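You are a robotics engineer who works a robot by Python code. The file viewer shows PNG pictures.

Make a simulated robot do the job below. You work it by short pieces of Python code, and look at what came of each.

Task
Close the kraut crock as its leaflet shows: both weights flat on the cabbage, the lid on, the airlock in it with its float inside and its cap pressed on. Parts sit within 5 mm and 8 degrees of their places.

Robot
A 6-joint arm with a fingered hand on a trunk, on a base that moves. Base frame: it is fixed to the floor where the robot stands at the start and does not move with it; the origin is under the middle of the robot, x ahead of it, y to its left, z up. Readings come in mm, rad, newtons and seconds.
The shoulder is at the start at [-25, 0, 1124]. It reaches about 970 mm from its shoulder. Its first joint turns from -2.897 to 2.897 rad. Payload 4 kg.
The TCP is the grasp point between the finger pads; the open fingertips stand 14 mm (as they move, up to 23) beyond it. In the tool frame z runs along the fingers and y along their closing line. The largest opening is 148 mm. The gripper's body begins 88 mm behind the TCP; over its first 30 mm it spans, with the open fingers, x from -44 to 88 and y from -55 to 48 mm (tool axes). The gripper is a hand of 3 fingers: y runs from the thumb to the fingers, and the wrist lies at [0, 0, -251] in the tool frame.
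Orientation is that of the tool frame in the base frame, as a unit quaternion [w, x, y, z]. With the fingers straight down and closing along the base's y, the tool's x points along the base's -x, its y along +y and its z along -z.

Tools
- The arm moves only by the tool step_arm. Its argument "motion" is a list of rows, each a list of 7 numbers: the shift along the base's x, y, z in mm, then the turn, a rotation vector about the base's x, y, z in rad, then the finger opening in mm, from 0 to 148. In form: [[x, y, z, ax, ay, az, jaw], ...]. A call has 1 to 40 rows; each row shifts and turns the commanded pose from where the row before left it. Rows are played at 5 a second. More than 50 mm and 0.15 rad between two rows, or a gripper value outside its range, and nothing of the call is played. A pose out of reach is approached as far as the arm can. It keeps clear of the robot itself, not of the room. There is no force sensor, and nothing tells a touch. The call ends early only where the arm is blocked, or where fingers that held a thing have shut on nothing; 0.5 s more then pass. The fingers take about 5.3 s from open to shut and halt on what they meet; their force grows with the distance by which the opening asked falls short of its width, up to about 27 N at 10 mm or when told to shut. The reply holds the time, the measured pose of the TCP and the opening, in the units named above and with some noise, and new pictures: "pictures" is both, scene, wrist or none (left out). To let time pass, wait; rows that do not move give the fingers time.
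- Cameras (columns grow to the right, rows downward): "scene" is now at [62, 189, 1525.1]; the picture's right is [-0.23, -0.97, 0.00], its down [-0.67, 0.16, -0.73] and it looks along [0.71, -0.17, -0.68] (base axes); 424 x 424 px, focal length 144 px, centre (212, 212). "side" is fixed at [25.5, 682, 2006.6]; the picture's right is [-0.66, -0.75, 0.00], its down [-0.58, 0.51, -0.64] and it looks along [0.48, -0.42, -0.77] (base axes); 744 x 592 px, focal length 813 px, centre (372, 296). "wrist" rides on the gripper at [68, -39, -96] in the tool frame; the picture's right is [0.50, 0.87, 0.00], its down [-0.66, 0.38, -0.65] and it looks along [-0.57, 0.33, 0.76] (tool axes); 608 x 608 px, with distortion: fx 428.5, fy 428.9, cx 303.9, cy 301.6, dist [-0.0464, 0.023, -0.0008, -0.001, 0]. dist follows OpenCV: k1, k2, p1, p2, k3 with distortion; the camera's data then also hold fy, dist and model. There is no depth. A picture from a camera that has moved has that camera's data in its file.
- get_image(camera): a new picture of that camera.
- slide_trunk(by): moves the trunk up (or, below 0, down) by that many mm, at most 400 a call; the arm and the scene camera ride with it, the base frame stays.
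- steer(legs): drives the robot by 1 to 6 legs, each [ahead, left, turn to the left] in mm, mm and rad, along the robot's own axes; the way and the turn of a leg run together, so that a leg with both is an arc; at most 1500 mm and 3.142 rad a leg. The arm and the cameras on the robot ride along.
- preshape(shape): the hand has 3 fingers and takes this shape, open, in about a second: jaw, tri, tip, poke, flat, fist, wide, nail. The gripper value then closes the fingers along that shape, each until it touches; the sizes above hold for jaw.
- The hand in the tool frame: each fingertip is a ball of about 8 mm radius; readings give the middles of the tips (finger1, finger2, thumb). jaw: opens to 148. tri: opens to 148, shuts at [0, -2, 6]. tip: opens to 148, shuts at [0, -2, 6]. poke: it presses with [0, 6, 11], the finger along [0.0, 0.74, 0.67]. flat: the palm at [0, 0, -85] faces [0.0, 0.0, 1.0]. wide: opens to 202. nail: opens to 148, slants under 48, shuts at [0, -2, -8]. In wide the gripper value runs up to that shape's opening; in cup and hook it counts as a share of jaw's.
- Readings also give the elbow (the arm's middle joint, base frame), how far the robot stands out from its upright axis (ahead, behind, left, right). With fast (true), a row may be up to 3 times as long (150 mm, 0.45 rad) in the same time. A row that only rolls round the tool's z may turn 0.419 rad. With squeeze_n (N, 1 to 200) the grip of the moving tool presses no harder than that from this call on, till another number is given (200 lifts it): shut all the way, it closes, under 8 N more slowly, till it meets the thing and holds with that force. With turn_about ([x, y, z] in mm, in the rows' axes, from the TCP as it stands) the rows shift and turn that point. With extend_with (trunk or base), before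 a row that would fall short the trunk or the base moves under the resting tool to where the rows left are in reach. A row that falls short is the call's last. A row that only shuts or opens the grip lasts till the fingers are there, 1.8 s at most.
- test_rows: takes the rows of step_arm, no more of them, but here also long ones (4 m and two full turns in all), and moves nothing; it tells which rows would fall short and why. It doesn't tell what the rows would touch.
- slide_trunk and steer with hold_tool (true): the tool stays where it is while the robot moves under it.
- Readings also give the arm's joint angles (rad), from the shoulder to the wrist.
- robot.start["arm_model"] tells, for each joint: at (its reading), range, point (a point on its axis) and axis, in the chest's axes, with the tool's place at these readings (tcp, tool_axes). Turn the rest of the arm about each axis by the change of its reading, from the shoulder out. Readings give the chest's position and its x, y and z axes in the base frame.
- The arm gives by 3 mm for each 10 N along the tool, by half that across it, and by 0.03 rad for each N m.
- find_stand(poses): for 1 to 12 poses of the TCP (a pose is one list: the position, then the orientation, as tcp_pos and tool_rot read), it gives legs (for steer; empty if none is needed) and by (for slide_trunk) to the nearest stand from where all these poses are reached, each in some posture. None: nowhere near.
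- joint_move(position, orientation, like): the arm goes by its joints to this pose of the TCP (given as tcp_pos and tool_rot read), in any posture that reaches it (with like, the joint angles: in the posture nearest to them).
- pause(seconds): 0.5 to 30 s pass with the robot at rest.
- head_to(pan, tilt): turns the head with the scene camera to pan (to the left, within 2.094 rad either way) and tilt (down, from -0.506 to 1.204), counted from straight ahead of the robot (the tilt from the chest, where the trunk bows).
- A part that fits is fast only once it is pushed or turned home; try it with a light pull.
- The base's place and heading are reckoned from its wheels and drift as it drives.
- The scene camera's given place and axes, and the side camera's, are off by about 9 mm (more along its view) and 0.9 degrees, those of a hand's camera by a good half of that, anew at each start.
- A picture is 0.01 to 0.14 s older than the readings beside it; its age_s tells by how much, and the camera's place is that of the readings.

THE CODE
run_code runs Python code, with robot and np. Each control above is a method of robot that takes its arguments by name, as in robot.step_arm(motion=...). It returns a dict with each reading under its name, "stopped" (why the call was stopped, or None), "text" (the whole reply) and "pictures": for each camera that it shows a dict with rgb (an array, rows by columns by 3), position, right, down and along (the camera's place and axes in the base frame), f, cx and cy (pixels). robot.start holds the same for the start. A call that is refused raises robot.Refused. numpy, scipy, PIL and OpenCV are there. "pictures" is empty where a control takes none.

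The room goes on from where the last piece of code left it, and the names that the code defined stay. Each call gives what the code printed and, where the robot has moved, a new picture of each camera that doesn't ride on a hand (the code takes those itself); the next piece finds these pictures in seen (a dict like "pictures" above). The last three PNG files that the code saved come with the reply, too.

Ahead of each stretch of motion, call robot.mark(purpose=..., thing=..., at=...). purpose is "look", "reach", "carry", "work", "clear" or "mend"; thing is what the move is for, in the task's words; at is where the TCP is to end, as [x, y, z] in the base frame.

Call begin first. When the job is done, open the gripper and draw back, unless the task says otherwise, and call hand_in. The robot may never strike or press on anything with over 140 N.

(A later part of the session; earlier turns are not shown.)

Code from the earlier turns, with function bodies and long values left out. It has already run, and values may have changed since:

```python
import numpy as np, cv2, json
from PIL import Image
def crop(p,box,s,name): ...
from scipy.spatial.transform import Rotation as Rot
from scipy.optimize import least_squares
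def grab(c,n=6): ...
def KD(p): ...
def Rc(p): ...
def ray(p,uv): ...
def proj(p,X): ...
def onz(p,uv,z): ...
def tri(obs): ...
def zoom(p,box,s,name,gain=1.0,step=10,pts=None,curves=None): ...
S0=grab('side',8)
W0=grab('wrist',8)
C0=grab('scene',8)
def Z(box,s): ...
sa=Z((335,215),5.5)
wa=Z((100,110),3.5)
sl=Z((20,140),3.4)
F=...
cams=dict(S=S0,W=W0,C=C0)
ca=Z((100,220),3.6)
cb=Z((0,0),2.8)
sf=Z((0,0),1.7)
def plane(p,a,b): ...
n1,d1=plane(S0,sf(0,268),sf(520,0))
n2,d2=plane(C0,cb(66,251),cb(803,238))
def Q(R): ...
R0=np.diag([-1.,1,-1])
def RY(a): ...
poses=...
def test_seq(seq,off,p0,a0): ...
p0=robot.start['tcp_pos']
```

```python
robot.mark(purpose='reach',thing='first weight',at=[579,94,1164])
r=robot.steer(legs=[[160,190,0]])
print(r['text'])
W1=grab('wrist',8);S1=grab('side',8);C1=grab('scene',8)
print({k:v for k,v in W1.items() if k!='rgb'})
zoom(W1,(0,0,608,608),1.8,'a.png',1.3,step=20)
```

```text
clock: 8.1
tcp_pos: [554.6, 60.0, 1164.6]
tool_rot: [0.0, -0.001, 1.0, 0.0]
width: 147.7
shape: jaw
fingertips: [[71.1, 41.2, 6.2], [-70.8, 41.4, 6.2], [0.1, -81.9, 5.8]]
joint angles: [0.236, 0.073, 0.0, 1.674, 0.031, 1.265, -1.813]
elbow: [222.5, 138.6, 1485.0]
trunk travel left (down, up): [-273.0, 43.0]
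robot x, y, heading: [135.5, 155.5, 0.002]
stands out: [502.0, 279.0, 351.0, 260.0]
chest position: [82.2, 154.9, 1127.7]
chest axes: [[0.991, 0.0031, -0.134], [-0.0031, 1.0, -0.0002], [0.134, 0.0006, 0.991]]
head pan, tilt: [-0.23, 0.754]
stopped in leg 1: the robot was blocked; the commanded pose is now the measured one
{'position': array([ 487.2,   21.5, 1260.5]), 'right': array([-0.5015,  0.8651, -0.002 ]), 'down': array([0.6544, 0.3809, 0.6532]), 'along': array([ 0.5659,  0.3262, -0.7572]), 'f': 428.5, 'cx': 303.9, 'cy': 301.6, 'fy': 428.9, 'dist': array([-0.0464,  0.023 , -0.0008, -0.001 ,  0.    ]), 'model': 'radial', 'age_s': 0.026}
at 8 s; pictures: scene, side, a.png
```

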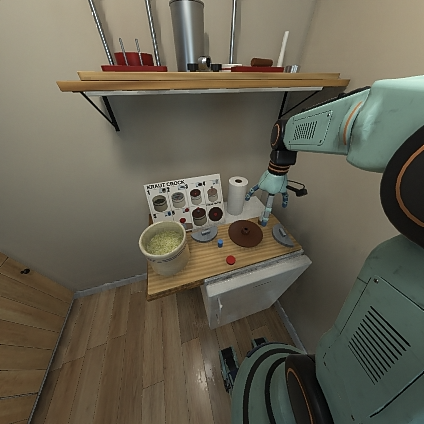

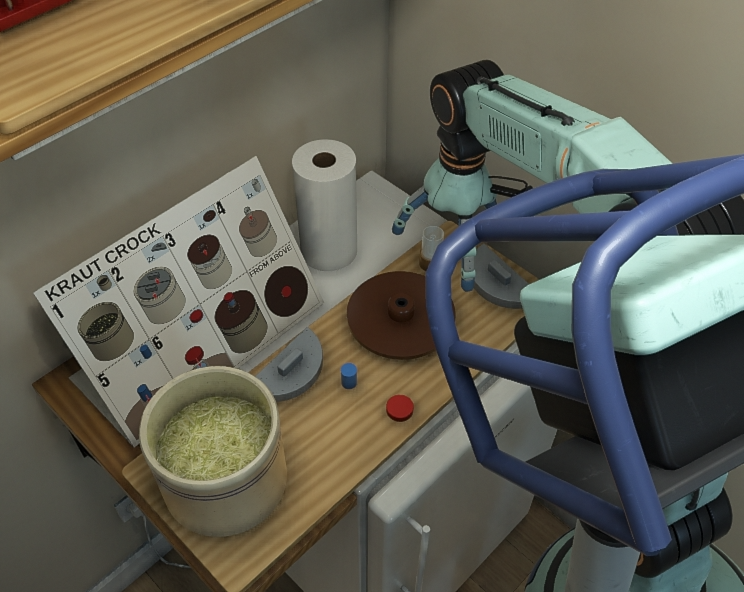

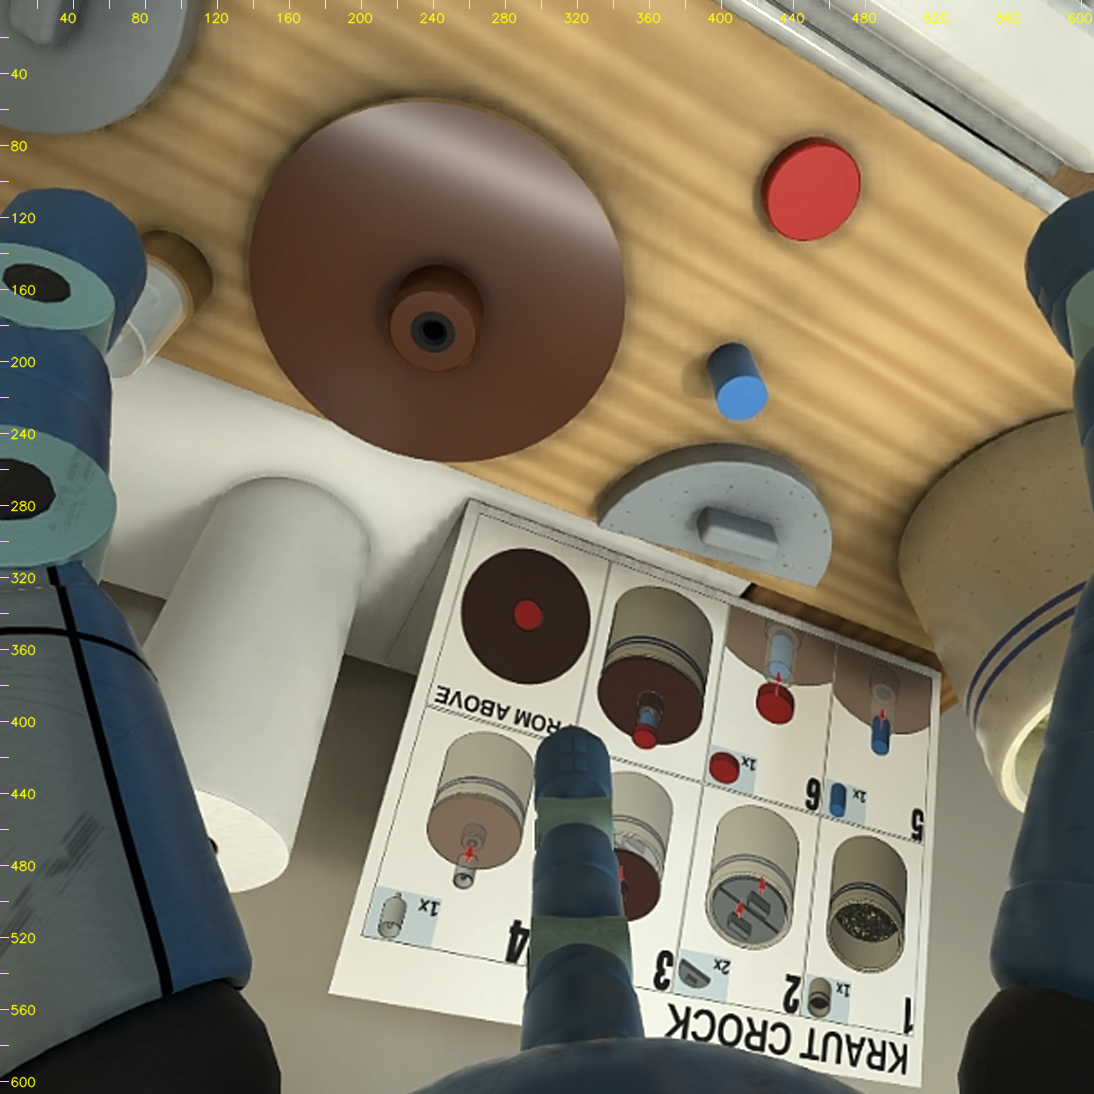

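```python
d=np.abs(S1['rgb'].astype(int)-S0['rgb'].astype(int)).max(2)
Image.fromarray(np.clip(d*6,0,255).astype(np.uint8)).save('a.png')
zoom(C1,(120,160,340,424),4,'b.png',1.4,step=20)
p0=r['tcp_pos'];off=(0,0)
print(test_seq([(606,-137,1000,-5),(606,-137,880,-5),(606,-100,1100,-5),(655,472,1100,-85),(655,472,975,-85),(655,472,1080,-85),(695,273,1080,-80),(695,273,880,-80),(695,273,1080,-80),(585,470,1080,-85),(585,470,975,-85)],off,p0,0))
for ps in (-85,-170):
    print(test_seq([(725,-78,1000,ps),(725,-78,915,ps),(725,-78,1030,ps),(617,470,1190,ps),(617,470,1080,ps),(617,470,1170,ps),(521,185,1000,ps),(521,185,868,ps)],off,p0,0))
zoom(W1,(180,270,530,608),3.2,'c.png',1.2,step=20)
im=Image.open('c.png').rotate(180);im.save('c.png')
```

```text
every row is in reach
fingertips at the last pose, as now bent (base frame): [[620.0, 545.0, 968.0], [633.0, 404.0, 968.0], [504.0, 463.0, 968.0]]
every row is in reach
fingertips at the last pose, as now bent (base frame): [[556.0, 260.0, 861.0], [569.0, 119.0, 861.0], [440.0, 178.0, 861.0]]
every row is in reach
fingertips at the last pose, as now bent (base frame): [[599.0, 158.0, 861.0], [459.0, 133.0, 861.0], [507.0, 266.0, 861.0]]
at 8 s; pictures: scene, side, a.png, b.png, c.png
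```

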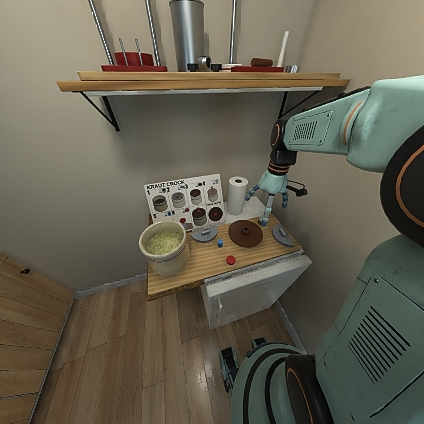

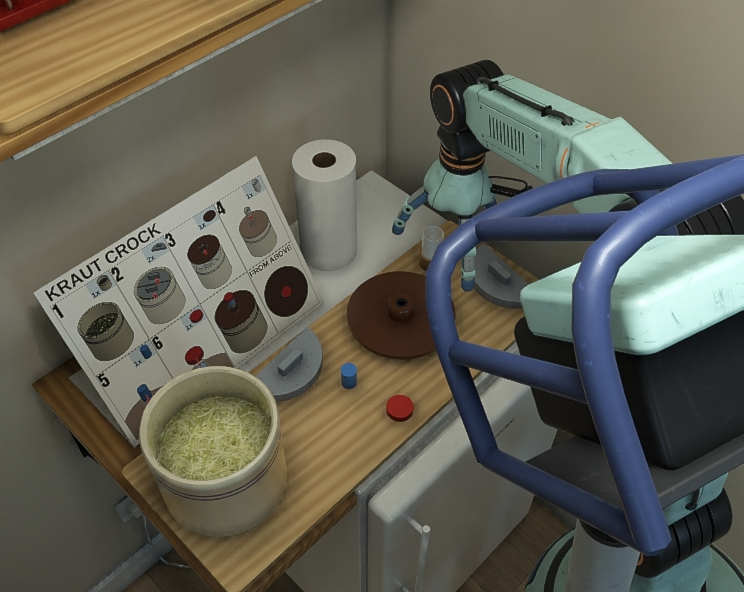

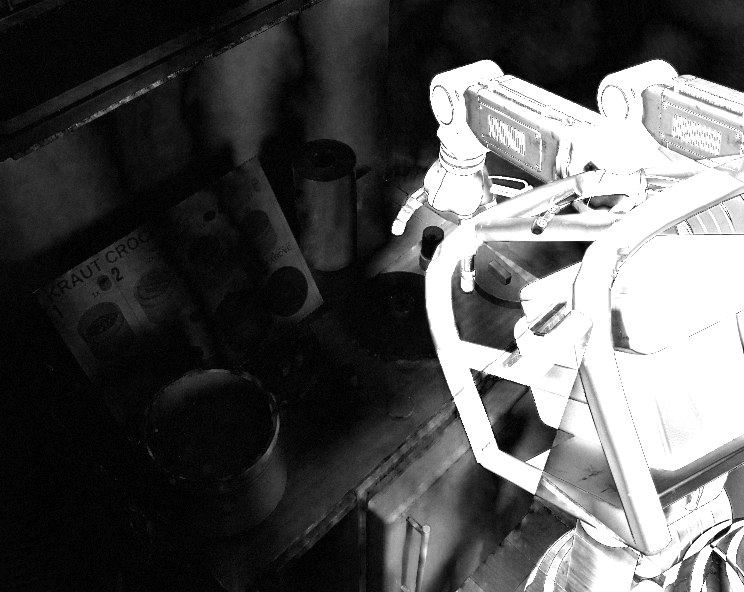

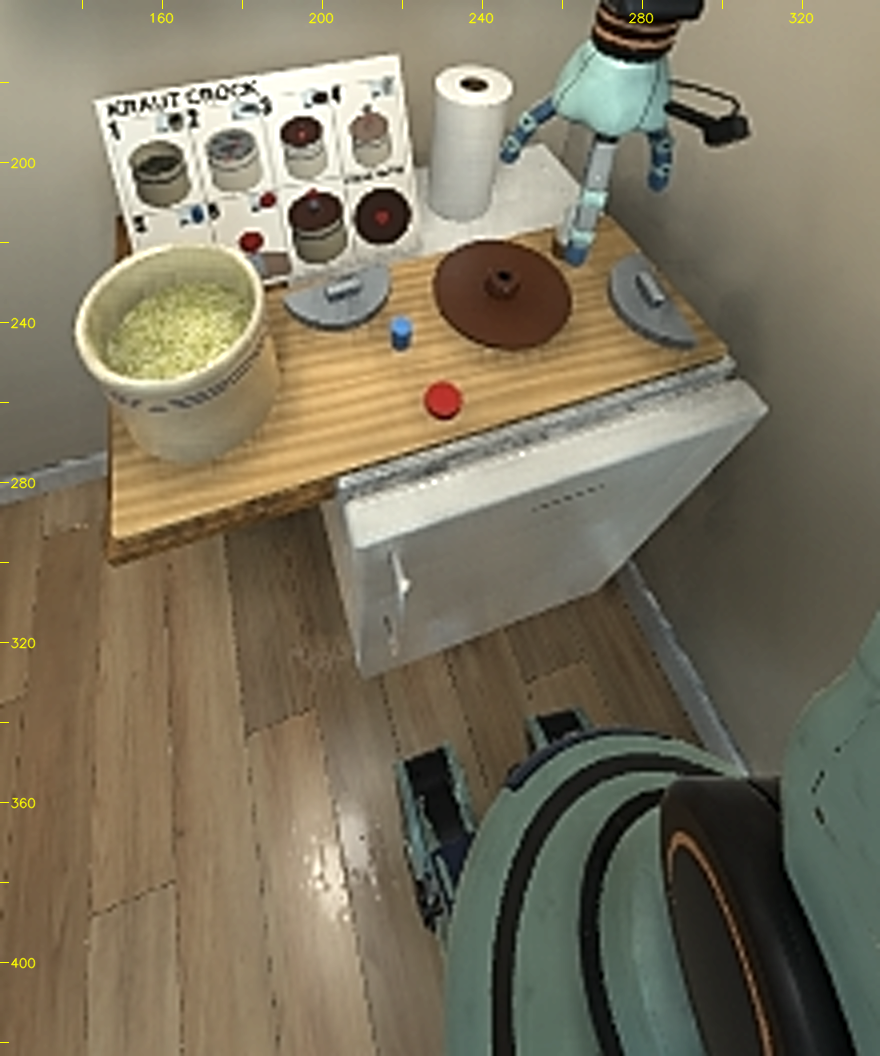

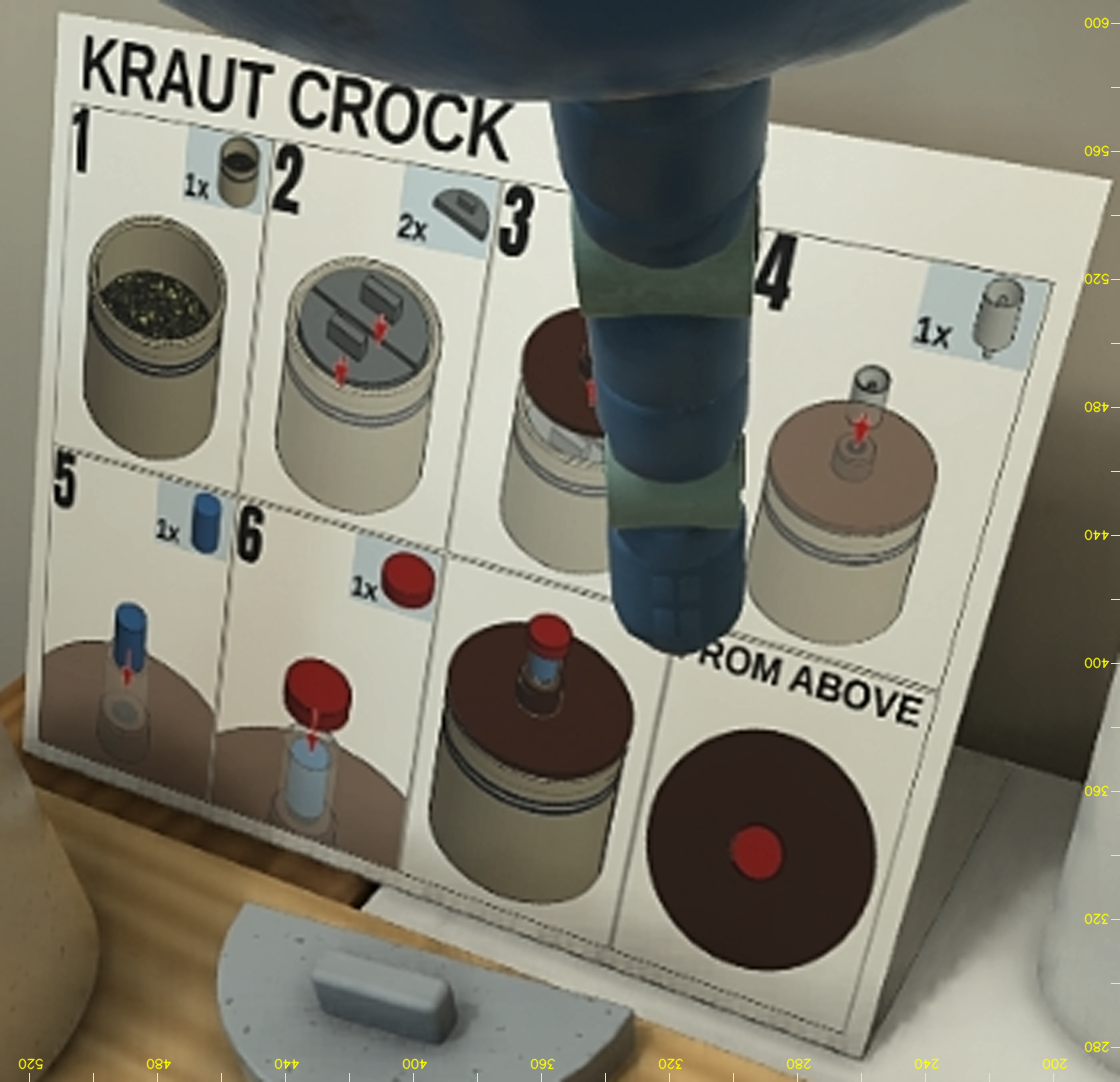

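```python
for i in range(4):
    g=robot.get_image(camera='wrist');p=g['pictures']['wrist'];print(p['position'],p['right'],p['along'])
print({k:v for k,v in g.items() if k!='pictures'})
w1=Z((0,0),1.8)
F['hole']['W1']=w1(434,331);F['cap']['W1']=w1(813,195);F['float']['W1']=w1(742,398);F['B_r']['W1']=w1(598,524);F['leaf_br']['W1']=w1(469,498);F['leaf_tr']['W1']=w1(329,992);F['leaf_tl']['W1']=w1(921,1086);F['B_h']['W1']=w1(740,539)
cams['W1']=W1
for k,v in F.items():
    if 'W1' in v and 'W' in v: print(k,tri([(cams[c],v[c]) for c in ('W','W1')]),tri([(cams[c],v[c]) for c in ('S','W1')]))
```

```text
[ 487.2   21.5 1260.5] [-0.5015  0.8651 -0.002 ] [ 0.5659  0.3262 -0.7572]
[ 487.2   21.5 1260.5] [-0.5015  0.8651 -0.002 ] [ 0.5659  0.3262 -0.7572]
[ 487.2   21.5 1260.5] [-0.5015  0.8651 -0.002 ] [ 0.5659  0.3262 -0.7572]
[ 487.2   21.5 1260.5] [-0.5015  0.8651 -0.002 ] [ 0.5659  0.3262 -0.7572]
{'stopped': None, 'text': 'taken', 'taken': ''}
hole (array([665.3,  57.8, 896.2]), [0.4, 0.4]) (array([663.2,  56.9, 907.1]), [2.6, 2.6])
float (array([619. , 220.1, 890.8]), [0.4, 0.4]) (array([617.9, 214.6, 902.3]), [2.6, 2.6])
cap (array([521.3, 193.1, 861.9]), [0.8, 0.8]) (array([522.7, 187.1, 877.4]), [2.4, 2.4])
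B_r (array([744.2, 208.1, 874. ]), [1.0, 1.0]) (array([743.7, 204.2, 882.8]), [3.7, 3.7])
B_h (array([698.5, 284.2, 890.7]), [0.8, 0.8]) (array([695.5, 275.8, 903.8]), [3.4, 3.4])
leaf_br (array([793.7, 136.2, 837.8]), [0.8, 0.8]) (array([790.7, 133.7, 846.2]), [2.0, 2.0])
at 8 s; pictures: none, as the robot has not moved
```

```python
ST=dict(p=np.array([555.0,60.4,1164.5]),a=0.1,w=148.0)
LOG=[]
def path_rows(wps,v=45,av=0.13,blend=40,acc=14,wend=1.0,fine=None):
    """wps: list of (x,y,z,yaw_deg,opening). Rounded corners, eased ends. v mm/row, av rad/row"""
    P=[np.r_[ST['p'],ST['a'],ST['w']]]+[np.array(w,float) for w in wps]
    dense=[P[0]]
    for i in range(1,len(P)):
        if i<len(P)-1:
            l0=np.linalg.norm((P[i]-P[i-1])[:3]);l1=np.linalg.norm((P[i+1]-P[i])[:3])
            b=min(blend,l0*.5,l1*.5)
            A=P[i]+(P[i-1]-P[i])*b/max(l0,1e-6);B=P[i]+(P[i+1]-P[i])*b/max(l1,1e-6)
            s=dense[-1]
            dense+=[s+(A-s)*t for t in np.linspace(0,1,60)[1:]]
            dense+=[(1-t)**2*A+2*t*(1-t)*P[i]+t*t*B for t in np.linspace(0,1,30)[1:]]
        else:
            s=dense[-1];dense+=[s+(P[i]-s)*t for t in np.linspace(0,1,60)[1:]]
    D=np.array(dense);dd=np.diff(D,axis=0)
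    ds=np.maximum(np.linalg.norm(dd[:,:3],axis=1),np.abs(np.radians(dd[:,3]))*v/av)+1e-9
    S=np.r_[0,np.cumsum(ds)];L=S[-1]
    vp=min(v,np.sqrt(acc*L));ta=vp/acc;T=L/vp+ta;n=max(1,int(np.ceil(T)))
    t=np.linspace(0,T,n+1)
    s=np.where(t<ta,.5*acc*t**2,np.where(t>T-ta,L-.5*acc*(T-t)**2,.5*acc*ta**2+vp*(t-ta)))
    X=np.array([np.interp(s,S,D[:,k]) for k in range(5)]).T
    rows=[[*map(float,(X[i+1,:3]-X[i,:3])),0.,0.,float(np.radians(X[i+1,3]-X[i,3])),float(X[i+1,4])] for i in range(n)]
    return rows,X
def show(r):
    R=Rot.from_quat(np.roll(r['tool_rot'],-1)).as_matrix()
    e=Rot.from_matrix(R@RY(ST['a']).T).as_rotvec(degrees=True)
    print('t',r['clock'],'tcp',r['tcp_pos'],'cmd',ST['p'].round(1),ST['a'],'rot err',e.round(2),'w',r['width'],'tips',r['fingertips'],'stopped',r['stopped'])
def go(wps,sq=None,**k):
    rows,X=path_rows(wps,**k)
    kw={} if sq is None else dict(squeeze_n=sq)
    r=robot.step_arm(motion=rows,**kw)
    ST.update(p=X[-1,:3].copy(),a=float(X[-1,3]),w=float(X[-1,4]))
    if r['stopped']: print(r['text'])
    LOG.append((dict(ST),r));show(r);return r
def grip(w,sq=None,n=1):
    kw={} if sq is None else dict(squeeze_n=sq)
    r=robot.step_arm(motion=[[0,0,0,0,0,0,w]]*n,**kw);ST['w']=float(w)
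    if r['stopped']: print(r['text'])
    LOG.append((dict(ST),r));show(r);return r
def snap(name,n=6):
    p=grab('wrist',n);p['st']=dict(ST);p['r']={k:v for k,v in LOG[-1][1].items() if k not in('pictures','text')};cams[name]=p
    print(name,'tcp from cam',tool_of(p)[0].round(1));return p
# nominal camera in tool frame
Rt0=Rot.from_quat(np.roll(robot.start['tool_rot'],-1)).as_matrix()
RCT=Rc(dict(right=[0.5,0.8660,0],down=[-0.6548,0.3781,-0.6545],along=[-0.5668,0.3272,0.7561]))
PCT=np.array([68.,-39.2,-96])
def tool_of(p):
    R=Rc(p).T@RCT; return p['position']-R@PCT,R
print(Rc(W0)@Rt0)
robot.mark(purpose='reach',thing='first weight',at=[608,-137,884])
r=go([(607,-133,1030,-5,66),(607,-133,985,-5,56)],v=36,blend=60)
W2=snap('W2');zoom(W2,(0,0,608,608),1.8,'a.png',1.3,step=20)
```

```text
[[ 0.4997009   0.86618809  0.00414778]
 [-0.65359486  0.38019034 -0.6544227 ]
 [-0.56843009  0.32430465  0.75611753]]
t 10.8 tcp [608.3, -132.8, 984.4] cmd [ 607. -133.  985.] -5.0 rot err [-0.23  0.01  0.07] w 50.5 tips [[22.6, 13.3, 4.2], [-22.7, 13.3, 3.1], [-0.2, -32.1, 4.0]] stopped None
W2 tcp from cam [ 607.4 -134.1  984.2]
at 11 s; pictures: scene, side, a.png
```

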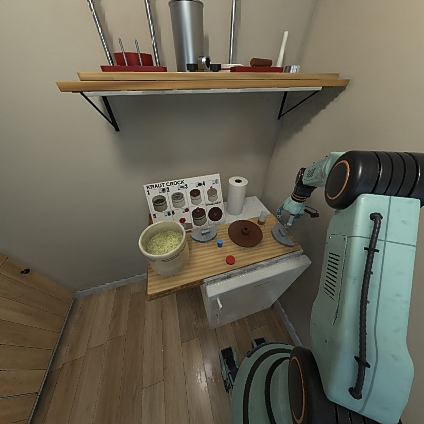

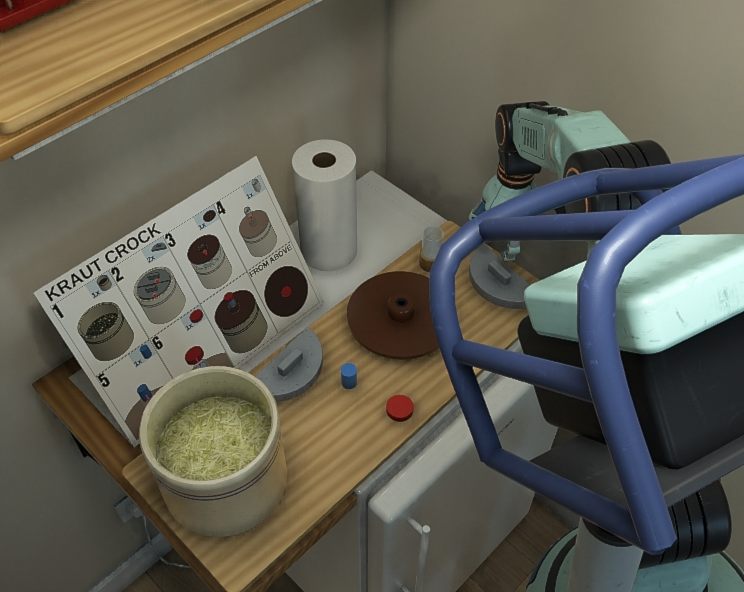

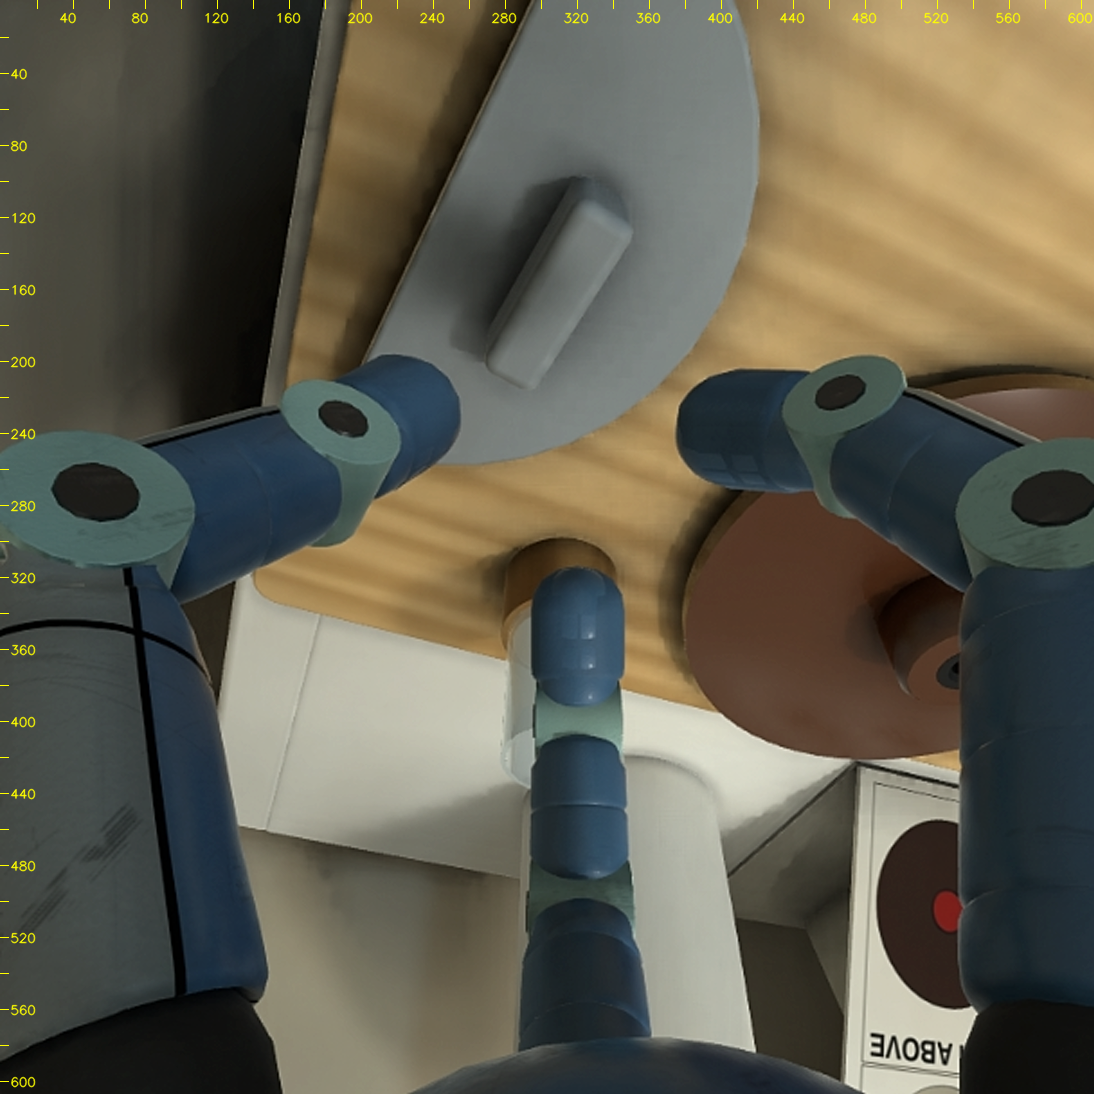

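```python
def toolcam(p,dR=np.zeros(3),dp=np.zeros(3)):
    R=RCT@Rot.from_rotvec(dR).as_matrix().T
    q=dict(p);q.update(position=PCT+dp,right=R[0],down=R[1],along=R[2]);return q
def ball(cam,c,r=8,n=60):
    c=np.array(c,float);d=c-cam['position'];L=np.linalg.norm(d);d/=L
    u=np.cross(d,[0,0,1.]);u/=np.linalg.norm(u);v=np.cross(d,u);t=np.linspace(0,2*np.pi,n)
    rr=r*L/np.sqrt(L*L-r*r)
    return proj(cam,c+rr*(np.outer(np.cos(t),u)+np.outer(np.sin(t),v)))
tc=toolcam(W2)
zoom(W2,(180,180,460,400),4.2,'a.png',1.6,curves=[ball(tc,c) for c in W2['r']['fingertips']])
zoom(W1,(0,80,608,480),2,'b.png',1.6,step=20,curves=[ball(tc,c) for c in robot.start['fingertips']])
zoom(W2,(190,0,440,270),4.2,'c.png',1.6)
```

```text
at 11 s; pictures: a.png, b.png, c.png
```

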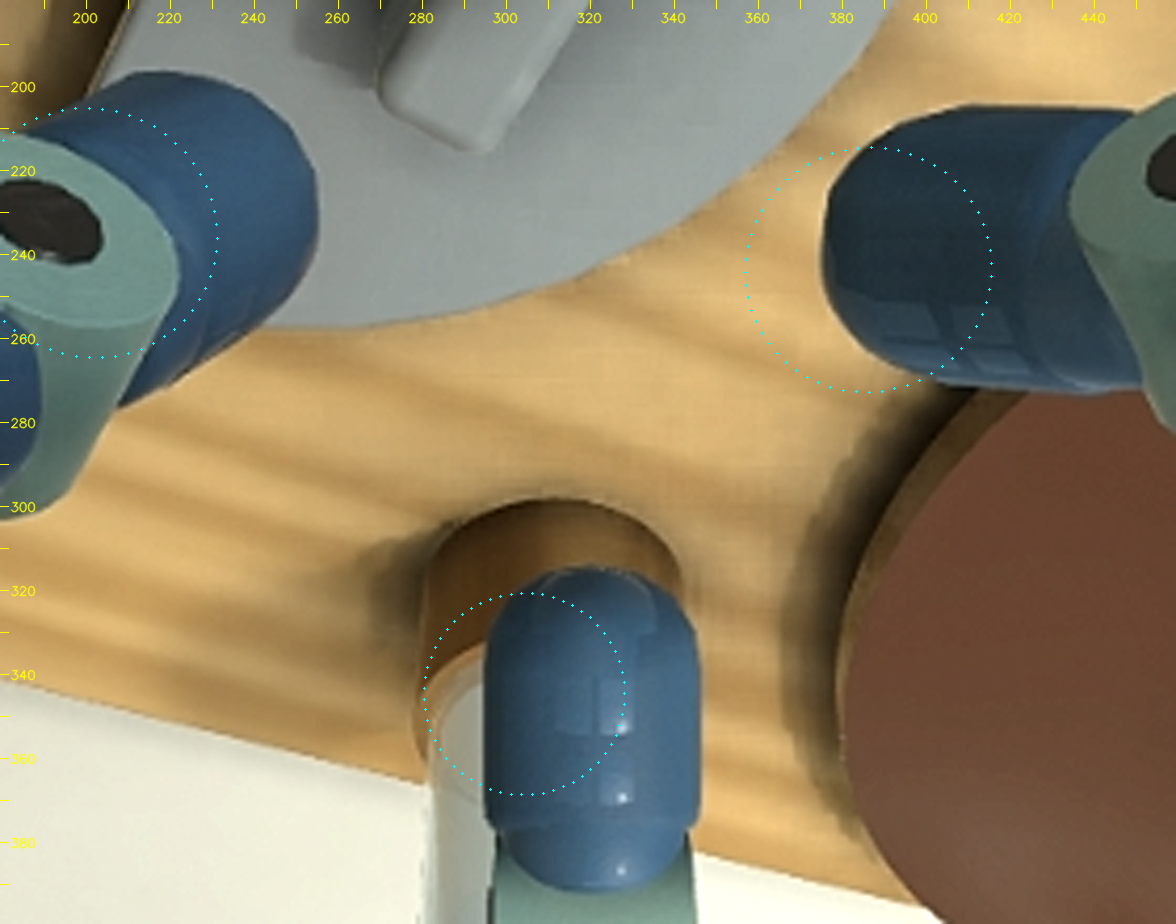

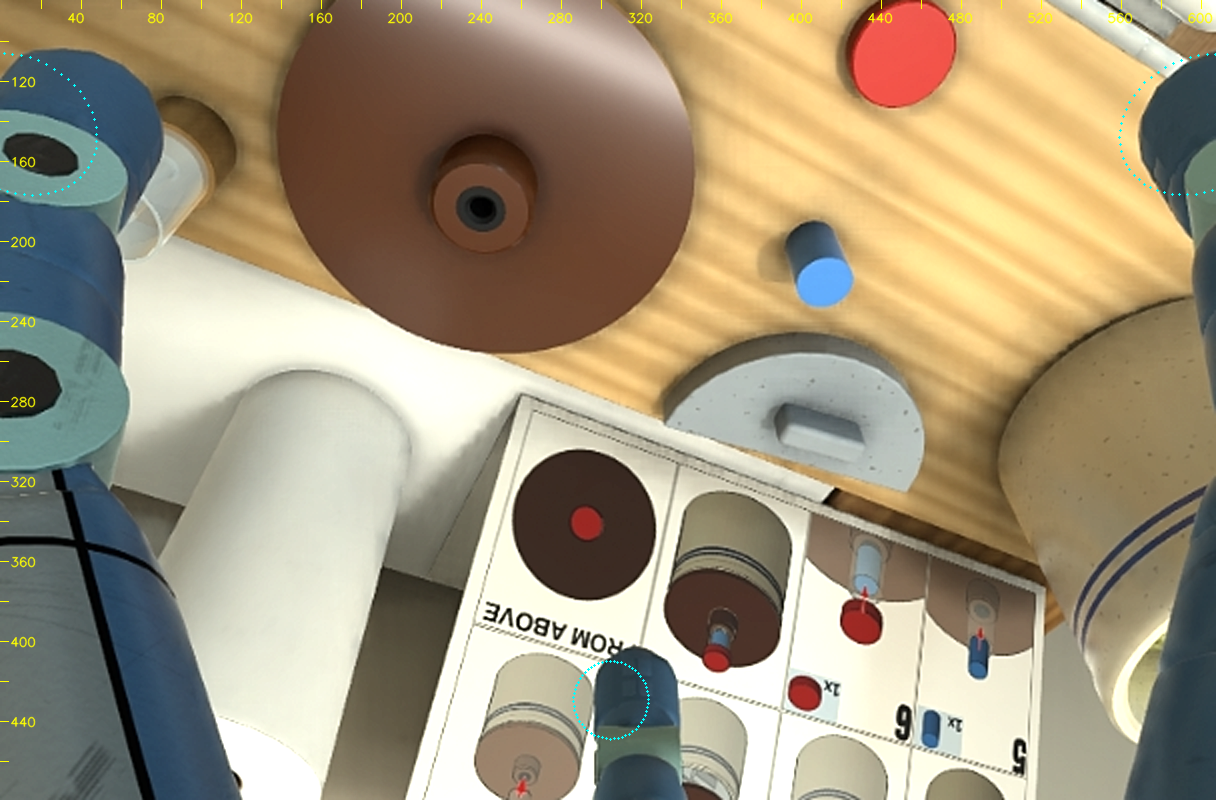

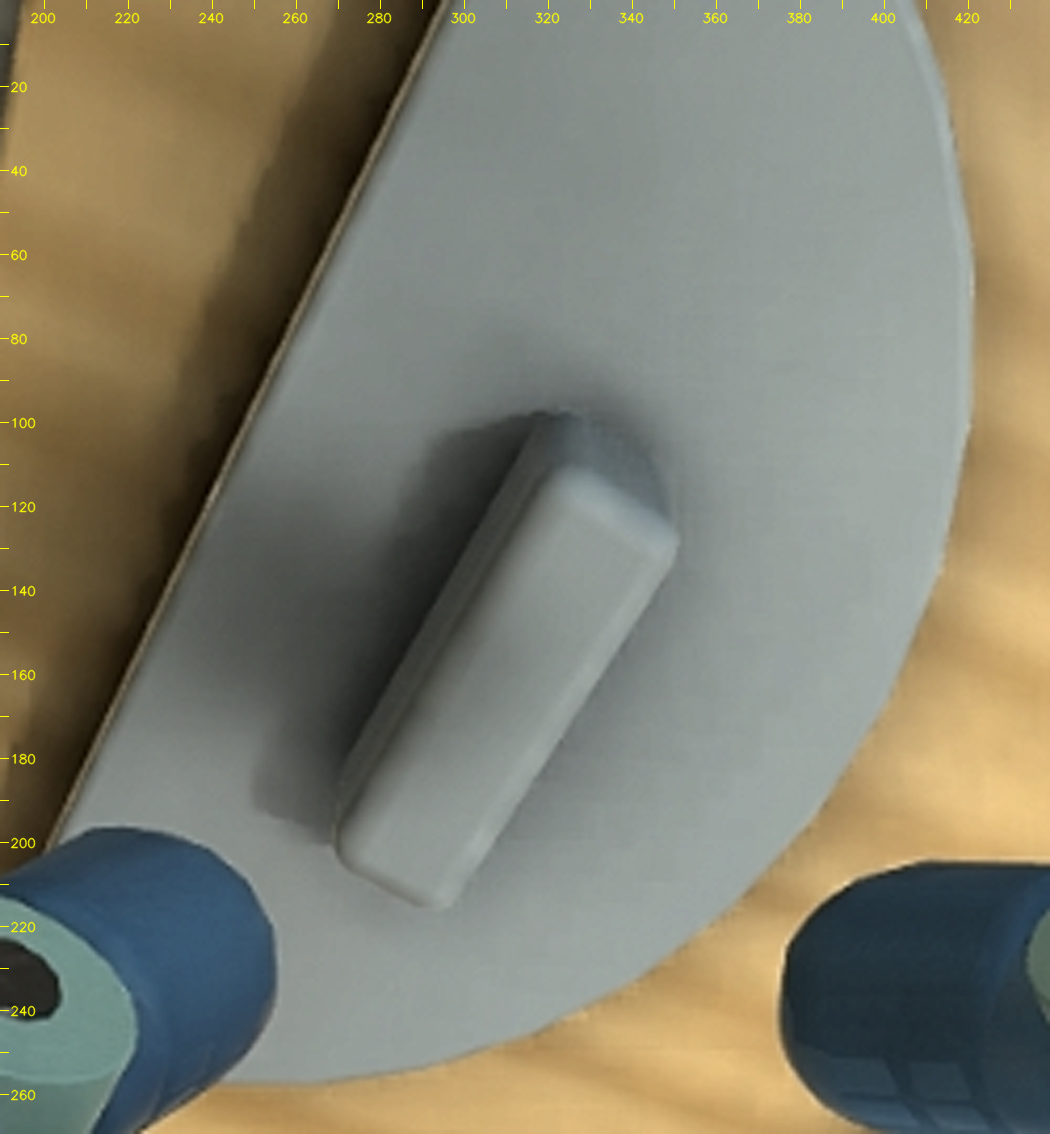

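```python
za=Z((180,180),4.2);zb=Z((0,80),2);zc=Z((190,0),4.2)
t2=W2['r']['fingertips'];t1=robot.start['fingertips']
TIPS=[(t2[2],[za(*q) for q in [(160,71),(220,80),(270,115),(305,160),(319,210),(310,265)]]),
(t2[0],[za(*q) for q in [(970,105),(900,125),(850,165),(826,215),(826,275),(850,325),(895,365),(960,388)]]),
(t2[1],[za(*q) for q in [(484,680),(495,625),(530,585),(590,566),(650,580),(685,620),(702,680)]]),
(t1[2],[zb(*q) for q in [(10,72),(35,52),(65,48),(100,55),(135,78),(155,110),(163,140),(155,172)]]),
(t1[0],[zb(*q) for q in [(1210,57),(1175,76),(1150,100),(1139,135),(1148,170)]]),
(t1[1],[zb(*q) for q in [(595,692),(603,665),(620,651),(638,647),(660,655),(674,672),(680,695)]])]
F['A_h']['W2']=zc(507,692);F['leaf_br']['W2']=w1(858,761)
F['reddot']=dict(W1=w1(528,614),W2=w1(949,911),S=sl(905,515))
F['inner_br']=dict(W1=w1(479,512),W2=w1(874,783),W=wa(769,963))
CIRC={}
def corr(name,x):
    """camera with corrections. x: dict"""
    p=cams[name];q=dict(p);R=Rc(p);pos=np.array(p['position'],float)
    if name[0]=='W':
        t,Rt=tool_of(p)
        e=x['e'].get(name,np.zeros(6));t=t+e[:3];Rt=Rot.from_rotvec(e[3:]).as_matrix()@Rt
        if name=='W':
            b=x['b'];Rb=Rot.from_euler('z',b[2]).as_matrix();t=Rb@t+[b[0],b[1],0];Rt=Rb@Rt
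        R=RCT@Rot.from_rotvec(x['m'][3:]).as_matrix().T@Rt.T;pos=t+Rt@(PCT+x['m'][:3])
        q['tool']=(t,Rt)
    else:
        e=x[name[0]];R=R@Rot.from_rotvec(e[3:]).as_matrix().T;pos=pos+e[:3]
    q.update(position=pos,right=R[0],down=R[1],along=R[2]);return q
def circ_res(q,uv,c):
    # pixel distance of points to the horizontal circle c=(x,y,z,r)
    X=onz(q,uv,c[2]).reshape(-1,3);d=X[:,:2]-c[:2];n=np.linalg.norm(d,axis=1);u=d/n[:,None]
    Y=np.c_[c[:2]+c[3]*u,np.full(len(u),c[2])];T=np.c_[-u[:,1],u[:,0],0*n]
    a=proj(q,Y).reshape(-1,2);b=proj(q,Y+T*.1).reshape(-1,2)-a;b/=np.linalg.norm(b,axis=1)[:,None]
    e=np.array(uv).reshape(-1,2)-a
    return e[:,0]*b[:,1]-e[:,1]*b[:,0]
def BA(verbose=True):
    global XC,PT,CI
    wn=sorted({c for v in F.values() for c in v if c[0]=='W'}|{c for v in CIRC.values() for c in v['obs'] if c[0]=='W'})
    fk=[k for k in F if len([c for c in F[k] if c!='C'])>1];ck=list(CIRC)
    x0=np.r_[np.zeros(15+6*len(wn)),np.ravel([tri([(cams[c],F[k][c]) for c in F[k] if c!='C'])[0] for k in fk]),np.ravel([CIRC[k]['c'] for k in ck])]
    sig=np.r_[[4]*3,[.008]*3,[9]*3,[.014]*3,4,4,.006,([.6]*3+[.002]*3)*len(wn)];n=len(sig)
    def un(x):
        y=x[:n]*sig
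        return dict(m=y[:6],S=y[6:12],b=y[12:15],e={w:y[15+6*i:21+6*i] for i,w in enumerate(wn)}),dict(zip(fk,x[n:n+3*len(fk)].reshape(-1,3))),dict(zip(ck,x[n+3*len(fk):].reshape(-1,4)))
    def res(x,lab=False):
        X,P,C=un(x);cs={c:corr(c,X) for c in wn+['S']};o=[x[:n]];L=['prior']
        for c in cs:
            ks=[k for k in fk if c in F[k]]
            if ks:
                e=(proj(cs[c],[P[k] for k in ks]).reshape(-1,2)-np.array([F[k][c] for k in ks]))/(.5 if c=='S' else .7)
                o+=list(e);L+=[k+':'+c for k in ks]
        for k in ck:
            for c,uv in CIRC[k]['obs'].items(): o.append(circ_res(cs[c],uv,C[k])/.7*min(1,np.sqrt(10/len(uv))));L.append(k+':'+c)
        tc=toolcam(W0,X['m'][3:],X['m'][:3])
        for c,uv in TIPS:
            d=ray(tc,uv);o.append((np.linalg.norm(np.cross(d,np.array(c)-tc['position']),axis=1)-8.3)/1.2);L.append('tip')
        return (o,L) if lab else np.concatenate(o)
    s=least_squares(res,x0,loss='soft_l1',f_scale=2,x_scale='jac',max_nfev=40)
    XC,PT,CI=un(s.x)
    sd=np.sqrt(np.diag(np.linalg.pinv(s.jac.T@s.jac)))
    print('mount',XC['m'][:3].round(2),np.degrees(XC['m'][3:]).round(2),'sd',(sd[:3]*4).round(2),np.degrees(sd[3:6]*.008).round(2),'side',XC['S'][:3].round(1),np.degrees(XC['S'][3:]).round(2),'base',XC['b'].round(3))
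    o,L=res(s.x,True)
    print('big:',[(l,np.abs(e).max().round(1)) for e,l in zip(o,L) if np.abs(e).max()>2])
    if verbose:
        for k in PT: print(k,PT[k].round(1))
    for i,k in enumerate(CI): print(k,CI[k].round(1),sd[n+3*len(fk)+4*i:][:4].round(1));CIRC[k]['c']=CI[k]
BA()
K=lambda n:corr(n,XC)
zt=PT['A_far'][2]*.5+PT['A_near'][2]*.5
arc=[zc(*q) for q in [(915,5),(955,150),(974,290),(968,440),(942,575),(885,705),(820,810),(720,920),(590,1010),(450,1062),(310,1083)]]
X=onz(K('W2'),arc,zt);s=least_squares(lambda c:np.linalg.norm(X[:,:2]-c[:2],axis=1)-c[2],[600,-170,80]);print(s.x,s.fun.round(1))
E=onz(K('W2'),[zc(455,3),zc(50,845)],zt);print(E,np.degrees(np.arctan2(*(E[1]-E[0])[[1,0]])))
print(onz(K('W2'),[zc(*q) for q in [(563,455),(688,528),(445,918),(326,852)]],PT['A_h'][2]-1))
```

```text
mount [-2.11 -5.19 -3.94] [ 0.07 -0.03  0.04] sd [0.67 0.75 0.78] [0.27 0.24 0.23] side [-5.1 -0.7 -2.3] [-0.28 -0.1   0.06] base [ 3.132e+00  4.091e+00 -2.000e-03]
big: []
hole [664.   50.8 908.2]
airtop [723.2 -80.6 945.9]
A_far [ 682.2 -178.   884.4]
A_near [ 525.3 -164.3  881. ]
A_nearb [ 522.8 -163.4  867.2]
A_h [ 606.3 -138.2  904. ]
float [618.4 209.  903.5]
cap [522.9 181.7 877.3]
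B_r [743.3 198.6 885.1]
B_h [695.7 270.2 905.1]
leaf_br [790.1 127.8 849.9]
leaf_tl [ 901.4  554.  1113.7]
leaf_tr [ 935.6  138.8 1113.4]
roll [ 888.3   33.9 1076.9]
reddot [814.9 188.  909.2]
inner_br [790.8 135.8 860.4]
[ 604.98710626 -173.58896252   80.72281647] [ 0.1 -0.1  0.  -0.   0.3 -0.3 -0.2  0.1  0.3  0.  -0.1]
[[ 556.09370629 -167.36095993  882.6723139 ]
 [ 655.96133541 -176.82499706  882.6723139 ]] -5.413514332794755
[[ 582.92586782 -143.39628989  903.00974653]
 [ 583.8342478  -129.14756508  903.00974653]
 [ 633.82559136 -132.87076791  903.00974653]
 [ 631.87663027 -148.2535804   903.00974653]]
at 11 s; pictures: none, as the robot has not moved
```

```python
robot.mark(purpose='reach',thing='first weight',at=[608,-132,899])
r=go([(607.8,-131.7,899.5,-5.4,56)],v=25,acc=8)
W3=snap('W3')
def circ(c,z,r,n=72):
    t=np.linspace(0,2*np.pi,n,endpoint=False);return np.c_[c[0]+r*np.cos(t),c[1]+r*np.sin(t),np.full(n,z)]
def seg(a,b,n=20): return np.linspace(np.array(a,float),np.array(b,float),n)
def wmodel(c,z,ang,R=80.7,e=1.6,h=20.5,hy=35.3):
    t=np.linspace(0.02,np.pi-.02,60);P=[np.c_[R*np.cos(t),R*np.sin(t),0*t],seg((-R,e,0),(R,e,0),50)]
    for zz in (0,h):
        q=[(-24.5,hy-7.5,zz),(24.5,hy-7.5,zz),(24.5,hy+7.5,zz),(-24.5,hy+7.5,zz)]
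        P+=[seg(q[i],q[(i+1)%4],14) for i in range(4)]
    return np.vstack(P)@Rot.from_euler('z',ang,degrees=True).as_matrix().T+[c[0],c[1],z]
zoom(W3,(0,0,608,608),1.8,'a.png',1.5,step=20,curves=[proj(K('W3'),wmodel((605,-173.6),882.7,-5.4))])
```

```text
t 12.7 tcp [609.4, -131.9, 902.0] cmd [ 607.8 -131.7  899.5] -5.4 rot err [-0.12 -0.11  0.01] w 56.3 tips [[31.0, 17.3, 5.9], [-30.6, 16.8, 6.6], [-0.2, -36.4, 5.5]] stopped None
W3 tcp from cam [ 608.4 -132.4  903.2]
at 13 s; pictures: scene, side, a.png
```

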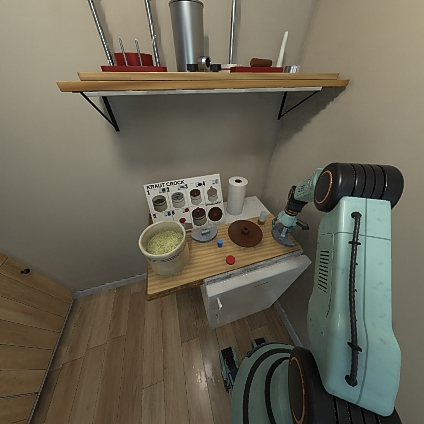

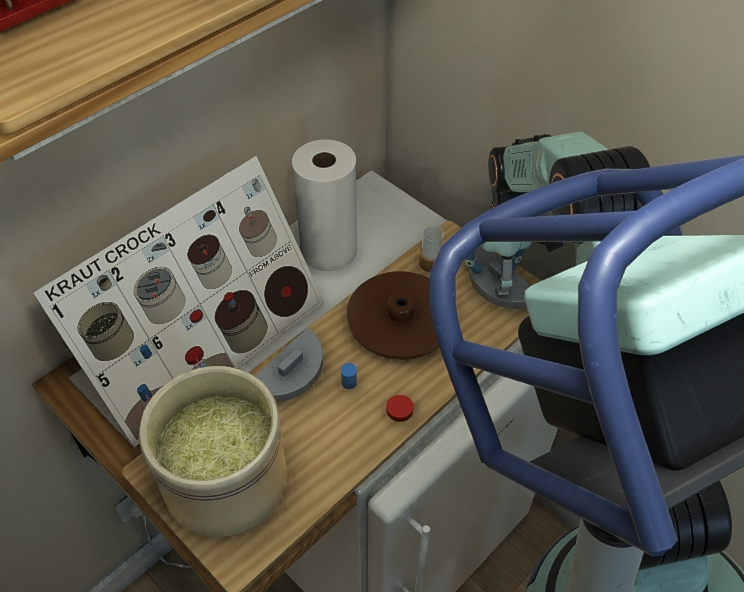

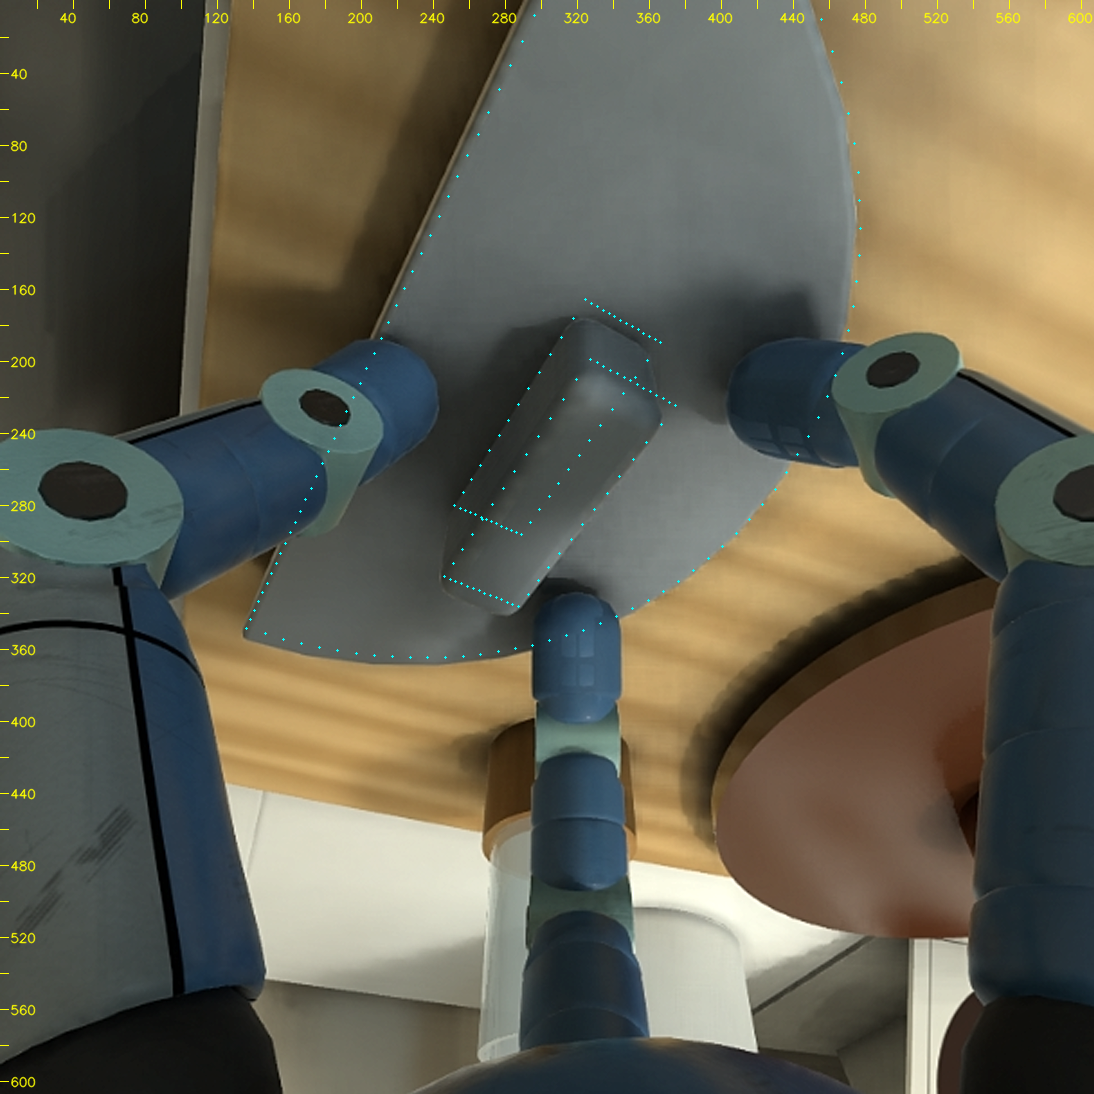

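```python
print(r['text']);print(LOG[-2][1]['text'])
F['A_far']['W3']=w1(242,637)
CIRC['Atop']=dict(c=[605,-173.6,883,80.7],obs=dict(W2=arc,W3=[w1(*q) for q in [(809,3),(833,60),(848,125),(857,215),(853,285),(846,330),(785,470),(740,532),(680,585),(630,613),(520,651),(440,663),(380,663),(300,653)]],
 W=[wa(*q) for q in [(100,521),(160,540),(235,548),(310,538),(380,506),(430,452),(455,375)]],S=[sa(*q) for q in [(800,172),(768,208),(748,250),(745,300),(775,372),(840,430),(920,463),(1020,474),(1100,461)]]))
t3=W3['r']['fingertips']
TIPS+= [(t3[2],[w1(*q) for q in [(360,343),(385,339),(410,348),(430,370),(438,395),(433,425)]]),
(t3[0],[w1(*q) for q in [(795,338),(765,346),(740,365),(728,395),(731,422),(750,448),(780,462)]]),
(t3[1],[w1(*q) for q in [(532,640),(537,616),(553,599),(577,593),(600,599),(615,616),(621,640)]])]
BA()
print({k:(v[:3].round(1),np.degrees(v[3:]).round(2)) for k,v in XC['e'].items()})
```

```text
clock: 12.7
tcp_pos: [609.4, -131.9, 902.0]
tool_rot: [0.001, 0.047, 0.999, -0.001]
width: 56.3
shape: jaw
fingertips: [[31.0, 17.3, 5.9], [-30.6, 16.8, 6.6], [-0.2, -36.4, 5.5]]
joint angles: [0.532, 0.679, 0.0, 1.518, 0.093, 0.831, -2.063]
elbow: [374.8, 16.3, 1359.3]
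joints allow a turn about the tool's z of: [5.061, -0.873]
trunk travel left (down, up): [-273.0, 43.0]
robot x, y, heading: [135.2, 155.1, 0.002]
stands out: [542.0, 279.0, 351.0, 362.0]
chest position: [80.4, 155.2, 1128.0]
chest axes: [[0.991, 0.0031, -0.1335], [-0.0031, 1.0, -0.0002], [0.1335, 0.0006, 0.9911]]
head pan, tilt: [-0.23, 0.754]
clock: 10.8
tcp_pos: [608.3, -132.8, 984.4]
tool_rot: [0.0, 0.043, 0.999, -0.002]
width: 50.5
shape: jaw
fingertips: [[22.6, 13.3, 4.2], [-22.7, 13.3, 3.1], [-0.2, -32.1, 4.0]]
joint angles: [0.545, 0.56, 0.0, 1.471, 0.08, 0.993, -2.066]
elbow: [349.9, 36.3, 1391.6]
joints allow a turn about the tool's z of: [5.061, -0.873]
trunk travel left (down, up): [-273.0, 43.0]
robot x, y, heading: [135.2, 155.1, 0.002]
stands out: [538.0, 279.0, 351.0, 363.0]
chest position: [80.7, 154.9, 1127.9]
chest axes: [[0.991, 0.0031, -0.1339], [-0.0031, 1.0, 0.0], [0.1339, 0.0004, 0.991]]
head pan, tilt: [-0.23, 0.754]
mount [-2.01 -4.74 -3.7 ] [ 0.33 -0.12  0.09] sd [0.58 0.63 0.73] [0.23 0.21 0.21] side [-5.1  1.7 -3.1] [-0.56 -0.02  0.19] base [3.61  2.048 0.   ]
big: []
hole [664.5  48.9 908.4]
airtop [724.  -82.1 946.9]
A_far [ 682.3 -179.2  887.7]
A_near [ 526.  -166.3  883.3]
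A_nearb [ 523.5 -165.5  869.6]
A_h [ 605.5 -139.6  907.2]
float [618.9 207.  902.7]
cap [523.4 179.4 876.7]
B_r [743.9 196.7 884.4]
B_h [696.1 268.4 903.9]
leaf_br [790.6 125.8 849.5]
leaf_tl [ 902.1  553.9 1110.8]
leaf_tr [ 936.9  138.4 1112.8]
roll [ 889.1   33.5 1077.2]
reddot [815.5 186.4 908.3]
inner_br [791.2 133.8 860. ]
Atop [ 603.7 -174.6  887.1   79.1] [0.9 0.8 1.3 0.6]
{'W': (array([0.1, 0. , 0.3]), array([ 0.02, -0.06, -0.01])), 'W1': (array([-0. , -0.3, -0.1]), array([-0.06,  0.01,  0.05])), 'W2': (array([ 0.1, -0.3,  0.1]), array([-0.01,  0.  , -0.04])), 'W3': (array([-0.1,  0.6, -0.3]), array([ 0.05,  0.03, -0.01]))}
at 13 s; pictures: none, as the robot has not moved
```

```python
zoom(W3,(220,150,420,360),5,'a.png',2.2)
k=K('W3');t,Rt=k['tool']
for z in (905,907):
    H=onz(k,[w1(*q) for q in [(580,368),(665,415),(513,618),(440,585)]],z);print(((H-t)@Rt).round(1),((H.mean(0)-t)@Rt).round(1))
H=onz(k,[w1(*q) for q in [(572,322),(447,522),(600,323),(640,345)]],887.1);print(((H-t)@Rt).round(1))
H=onz(k,[w1(*q) for q in [(527,3),(378,337),(272,565),(243,635)]],887.1);print(((H-t)@Rt).round(1),(CI['Atop'][:3]-t)@Rt)
```

```text
[[ 23.  -14.7  -2. ]
 [ 22.8   0.   -2. ]
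 [-26.1   1.   -2.1]
 [-25.2 -14.   -2.1]] [-1.4 -6.9 -2.1]
[[ 23.9 -15.3  -4. ]
 [ 23.7  -0.9  -4. ]
 [-24.2   0.1  -4.1]
 [-23.3 -14.6  -4.1]] [-0.  -7.7 -4.1]
[[ 21.4 -14.7  15.9]
 [-25.8 -14.4  15.8]
 [ 23.5 -10.7  15.9]
 [ 23.6  -3.1  15.9]]
[[ 54.9 -41.3  15.9]
 [  3.5 -40.5  15.9]
 [-54.1 -40.6  15.8]
 [-78.2 -40.1  15.7]] [  0.52331019 -42.9657115   15.89199349]
at 13 s; pictures: a.png
```

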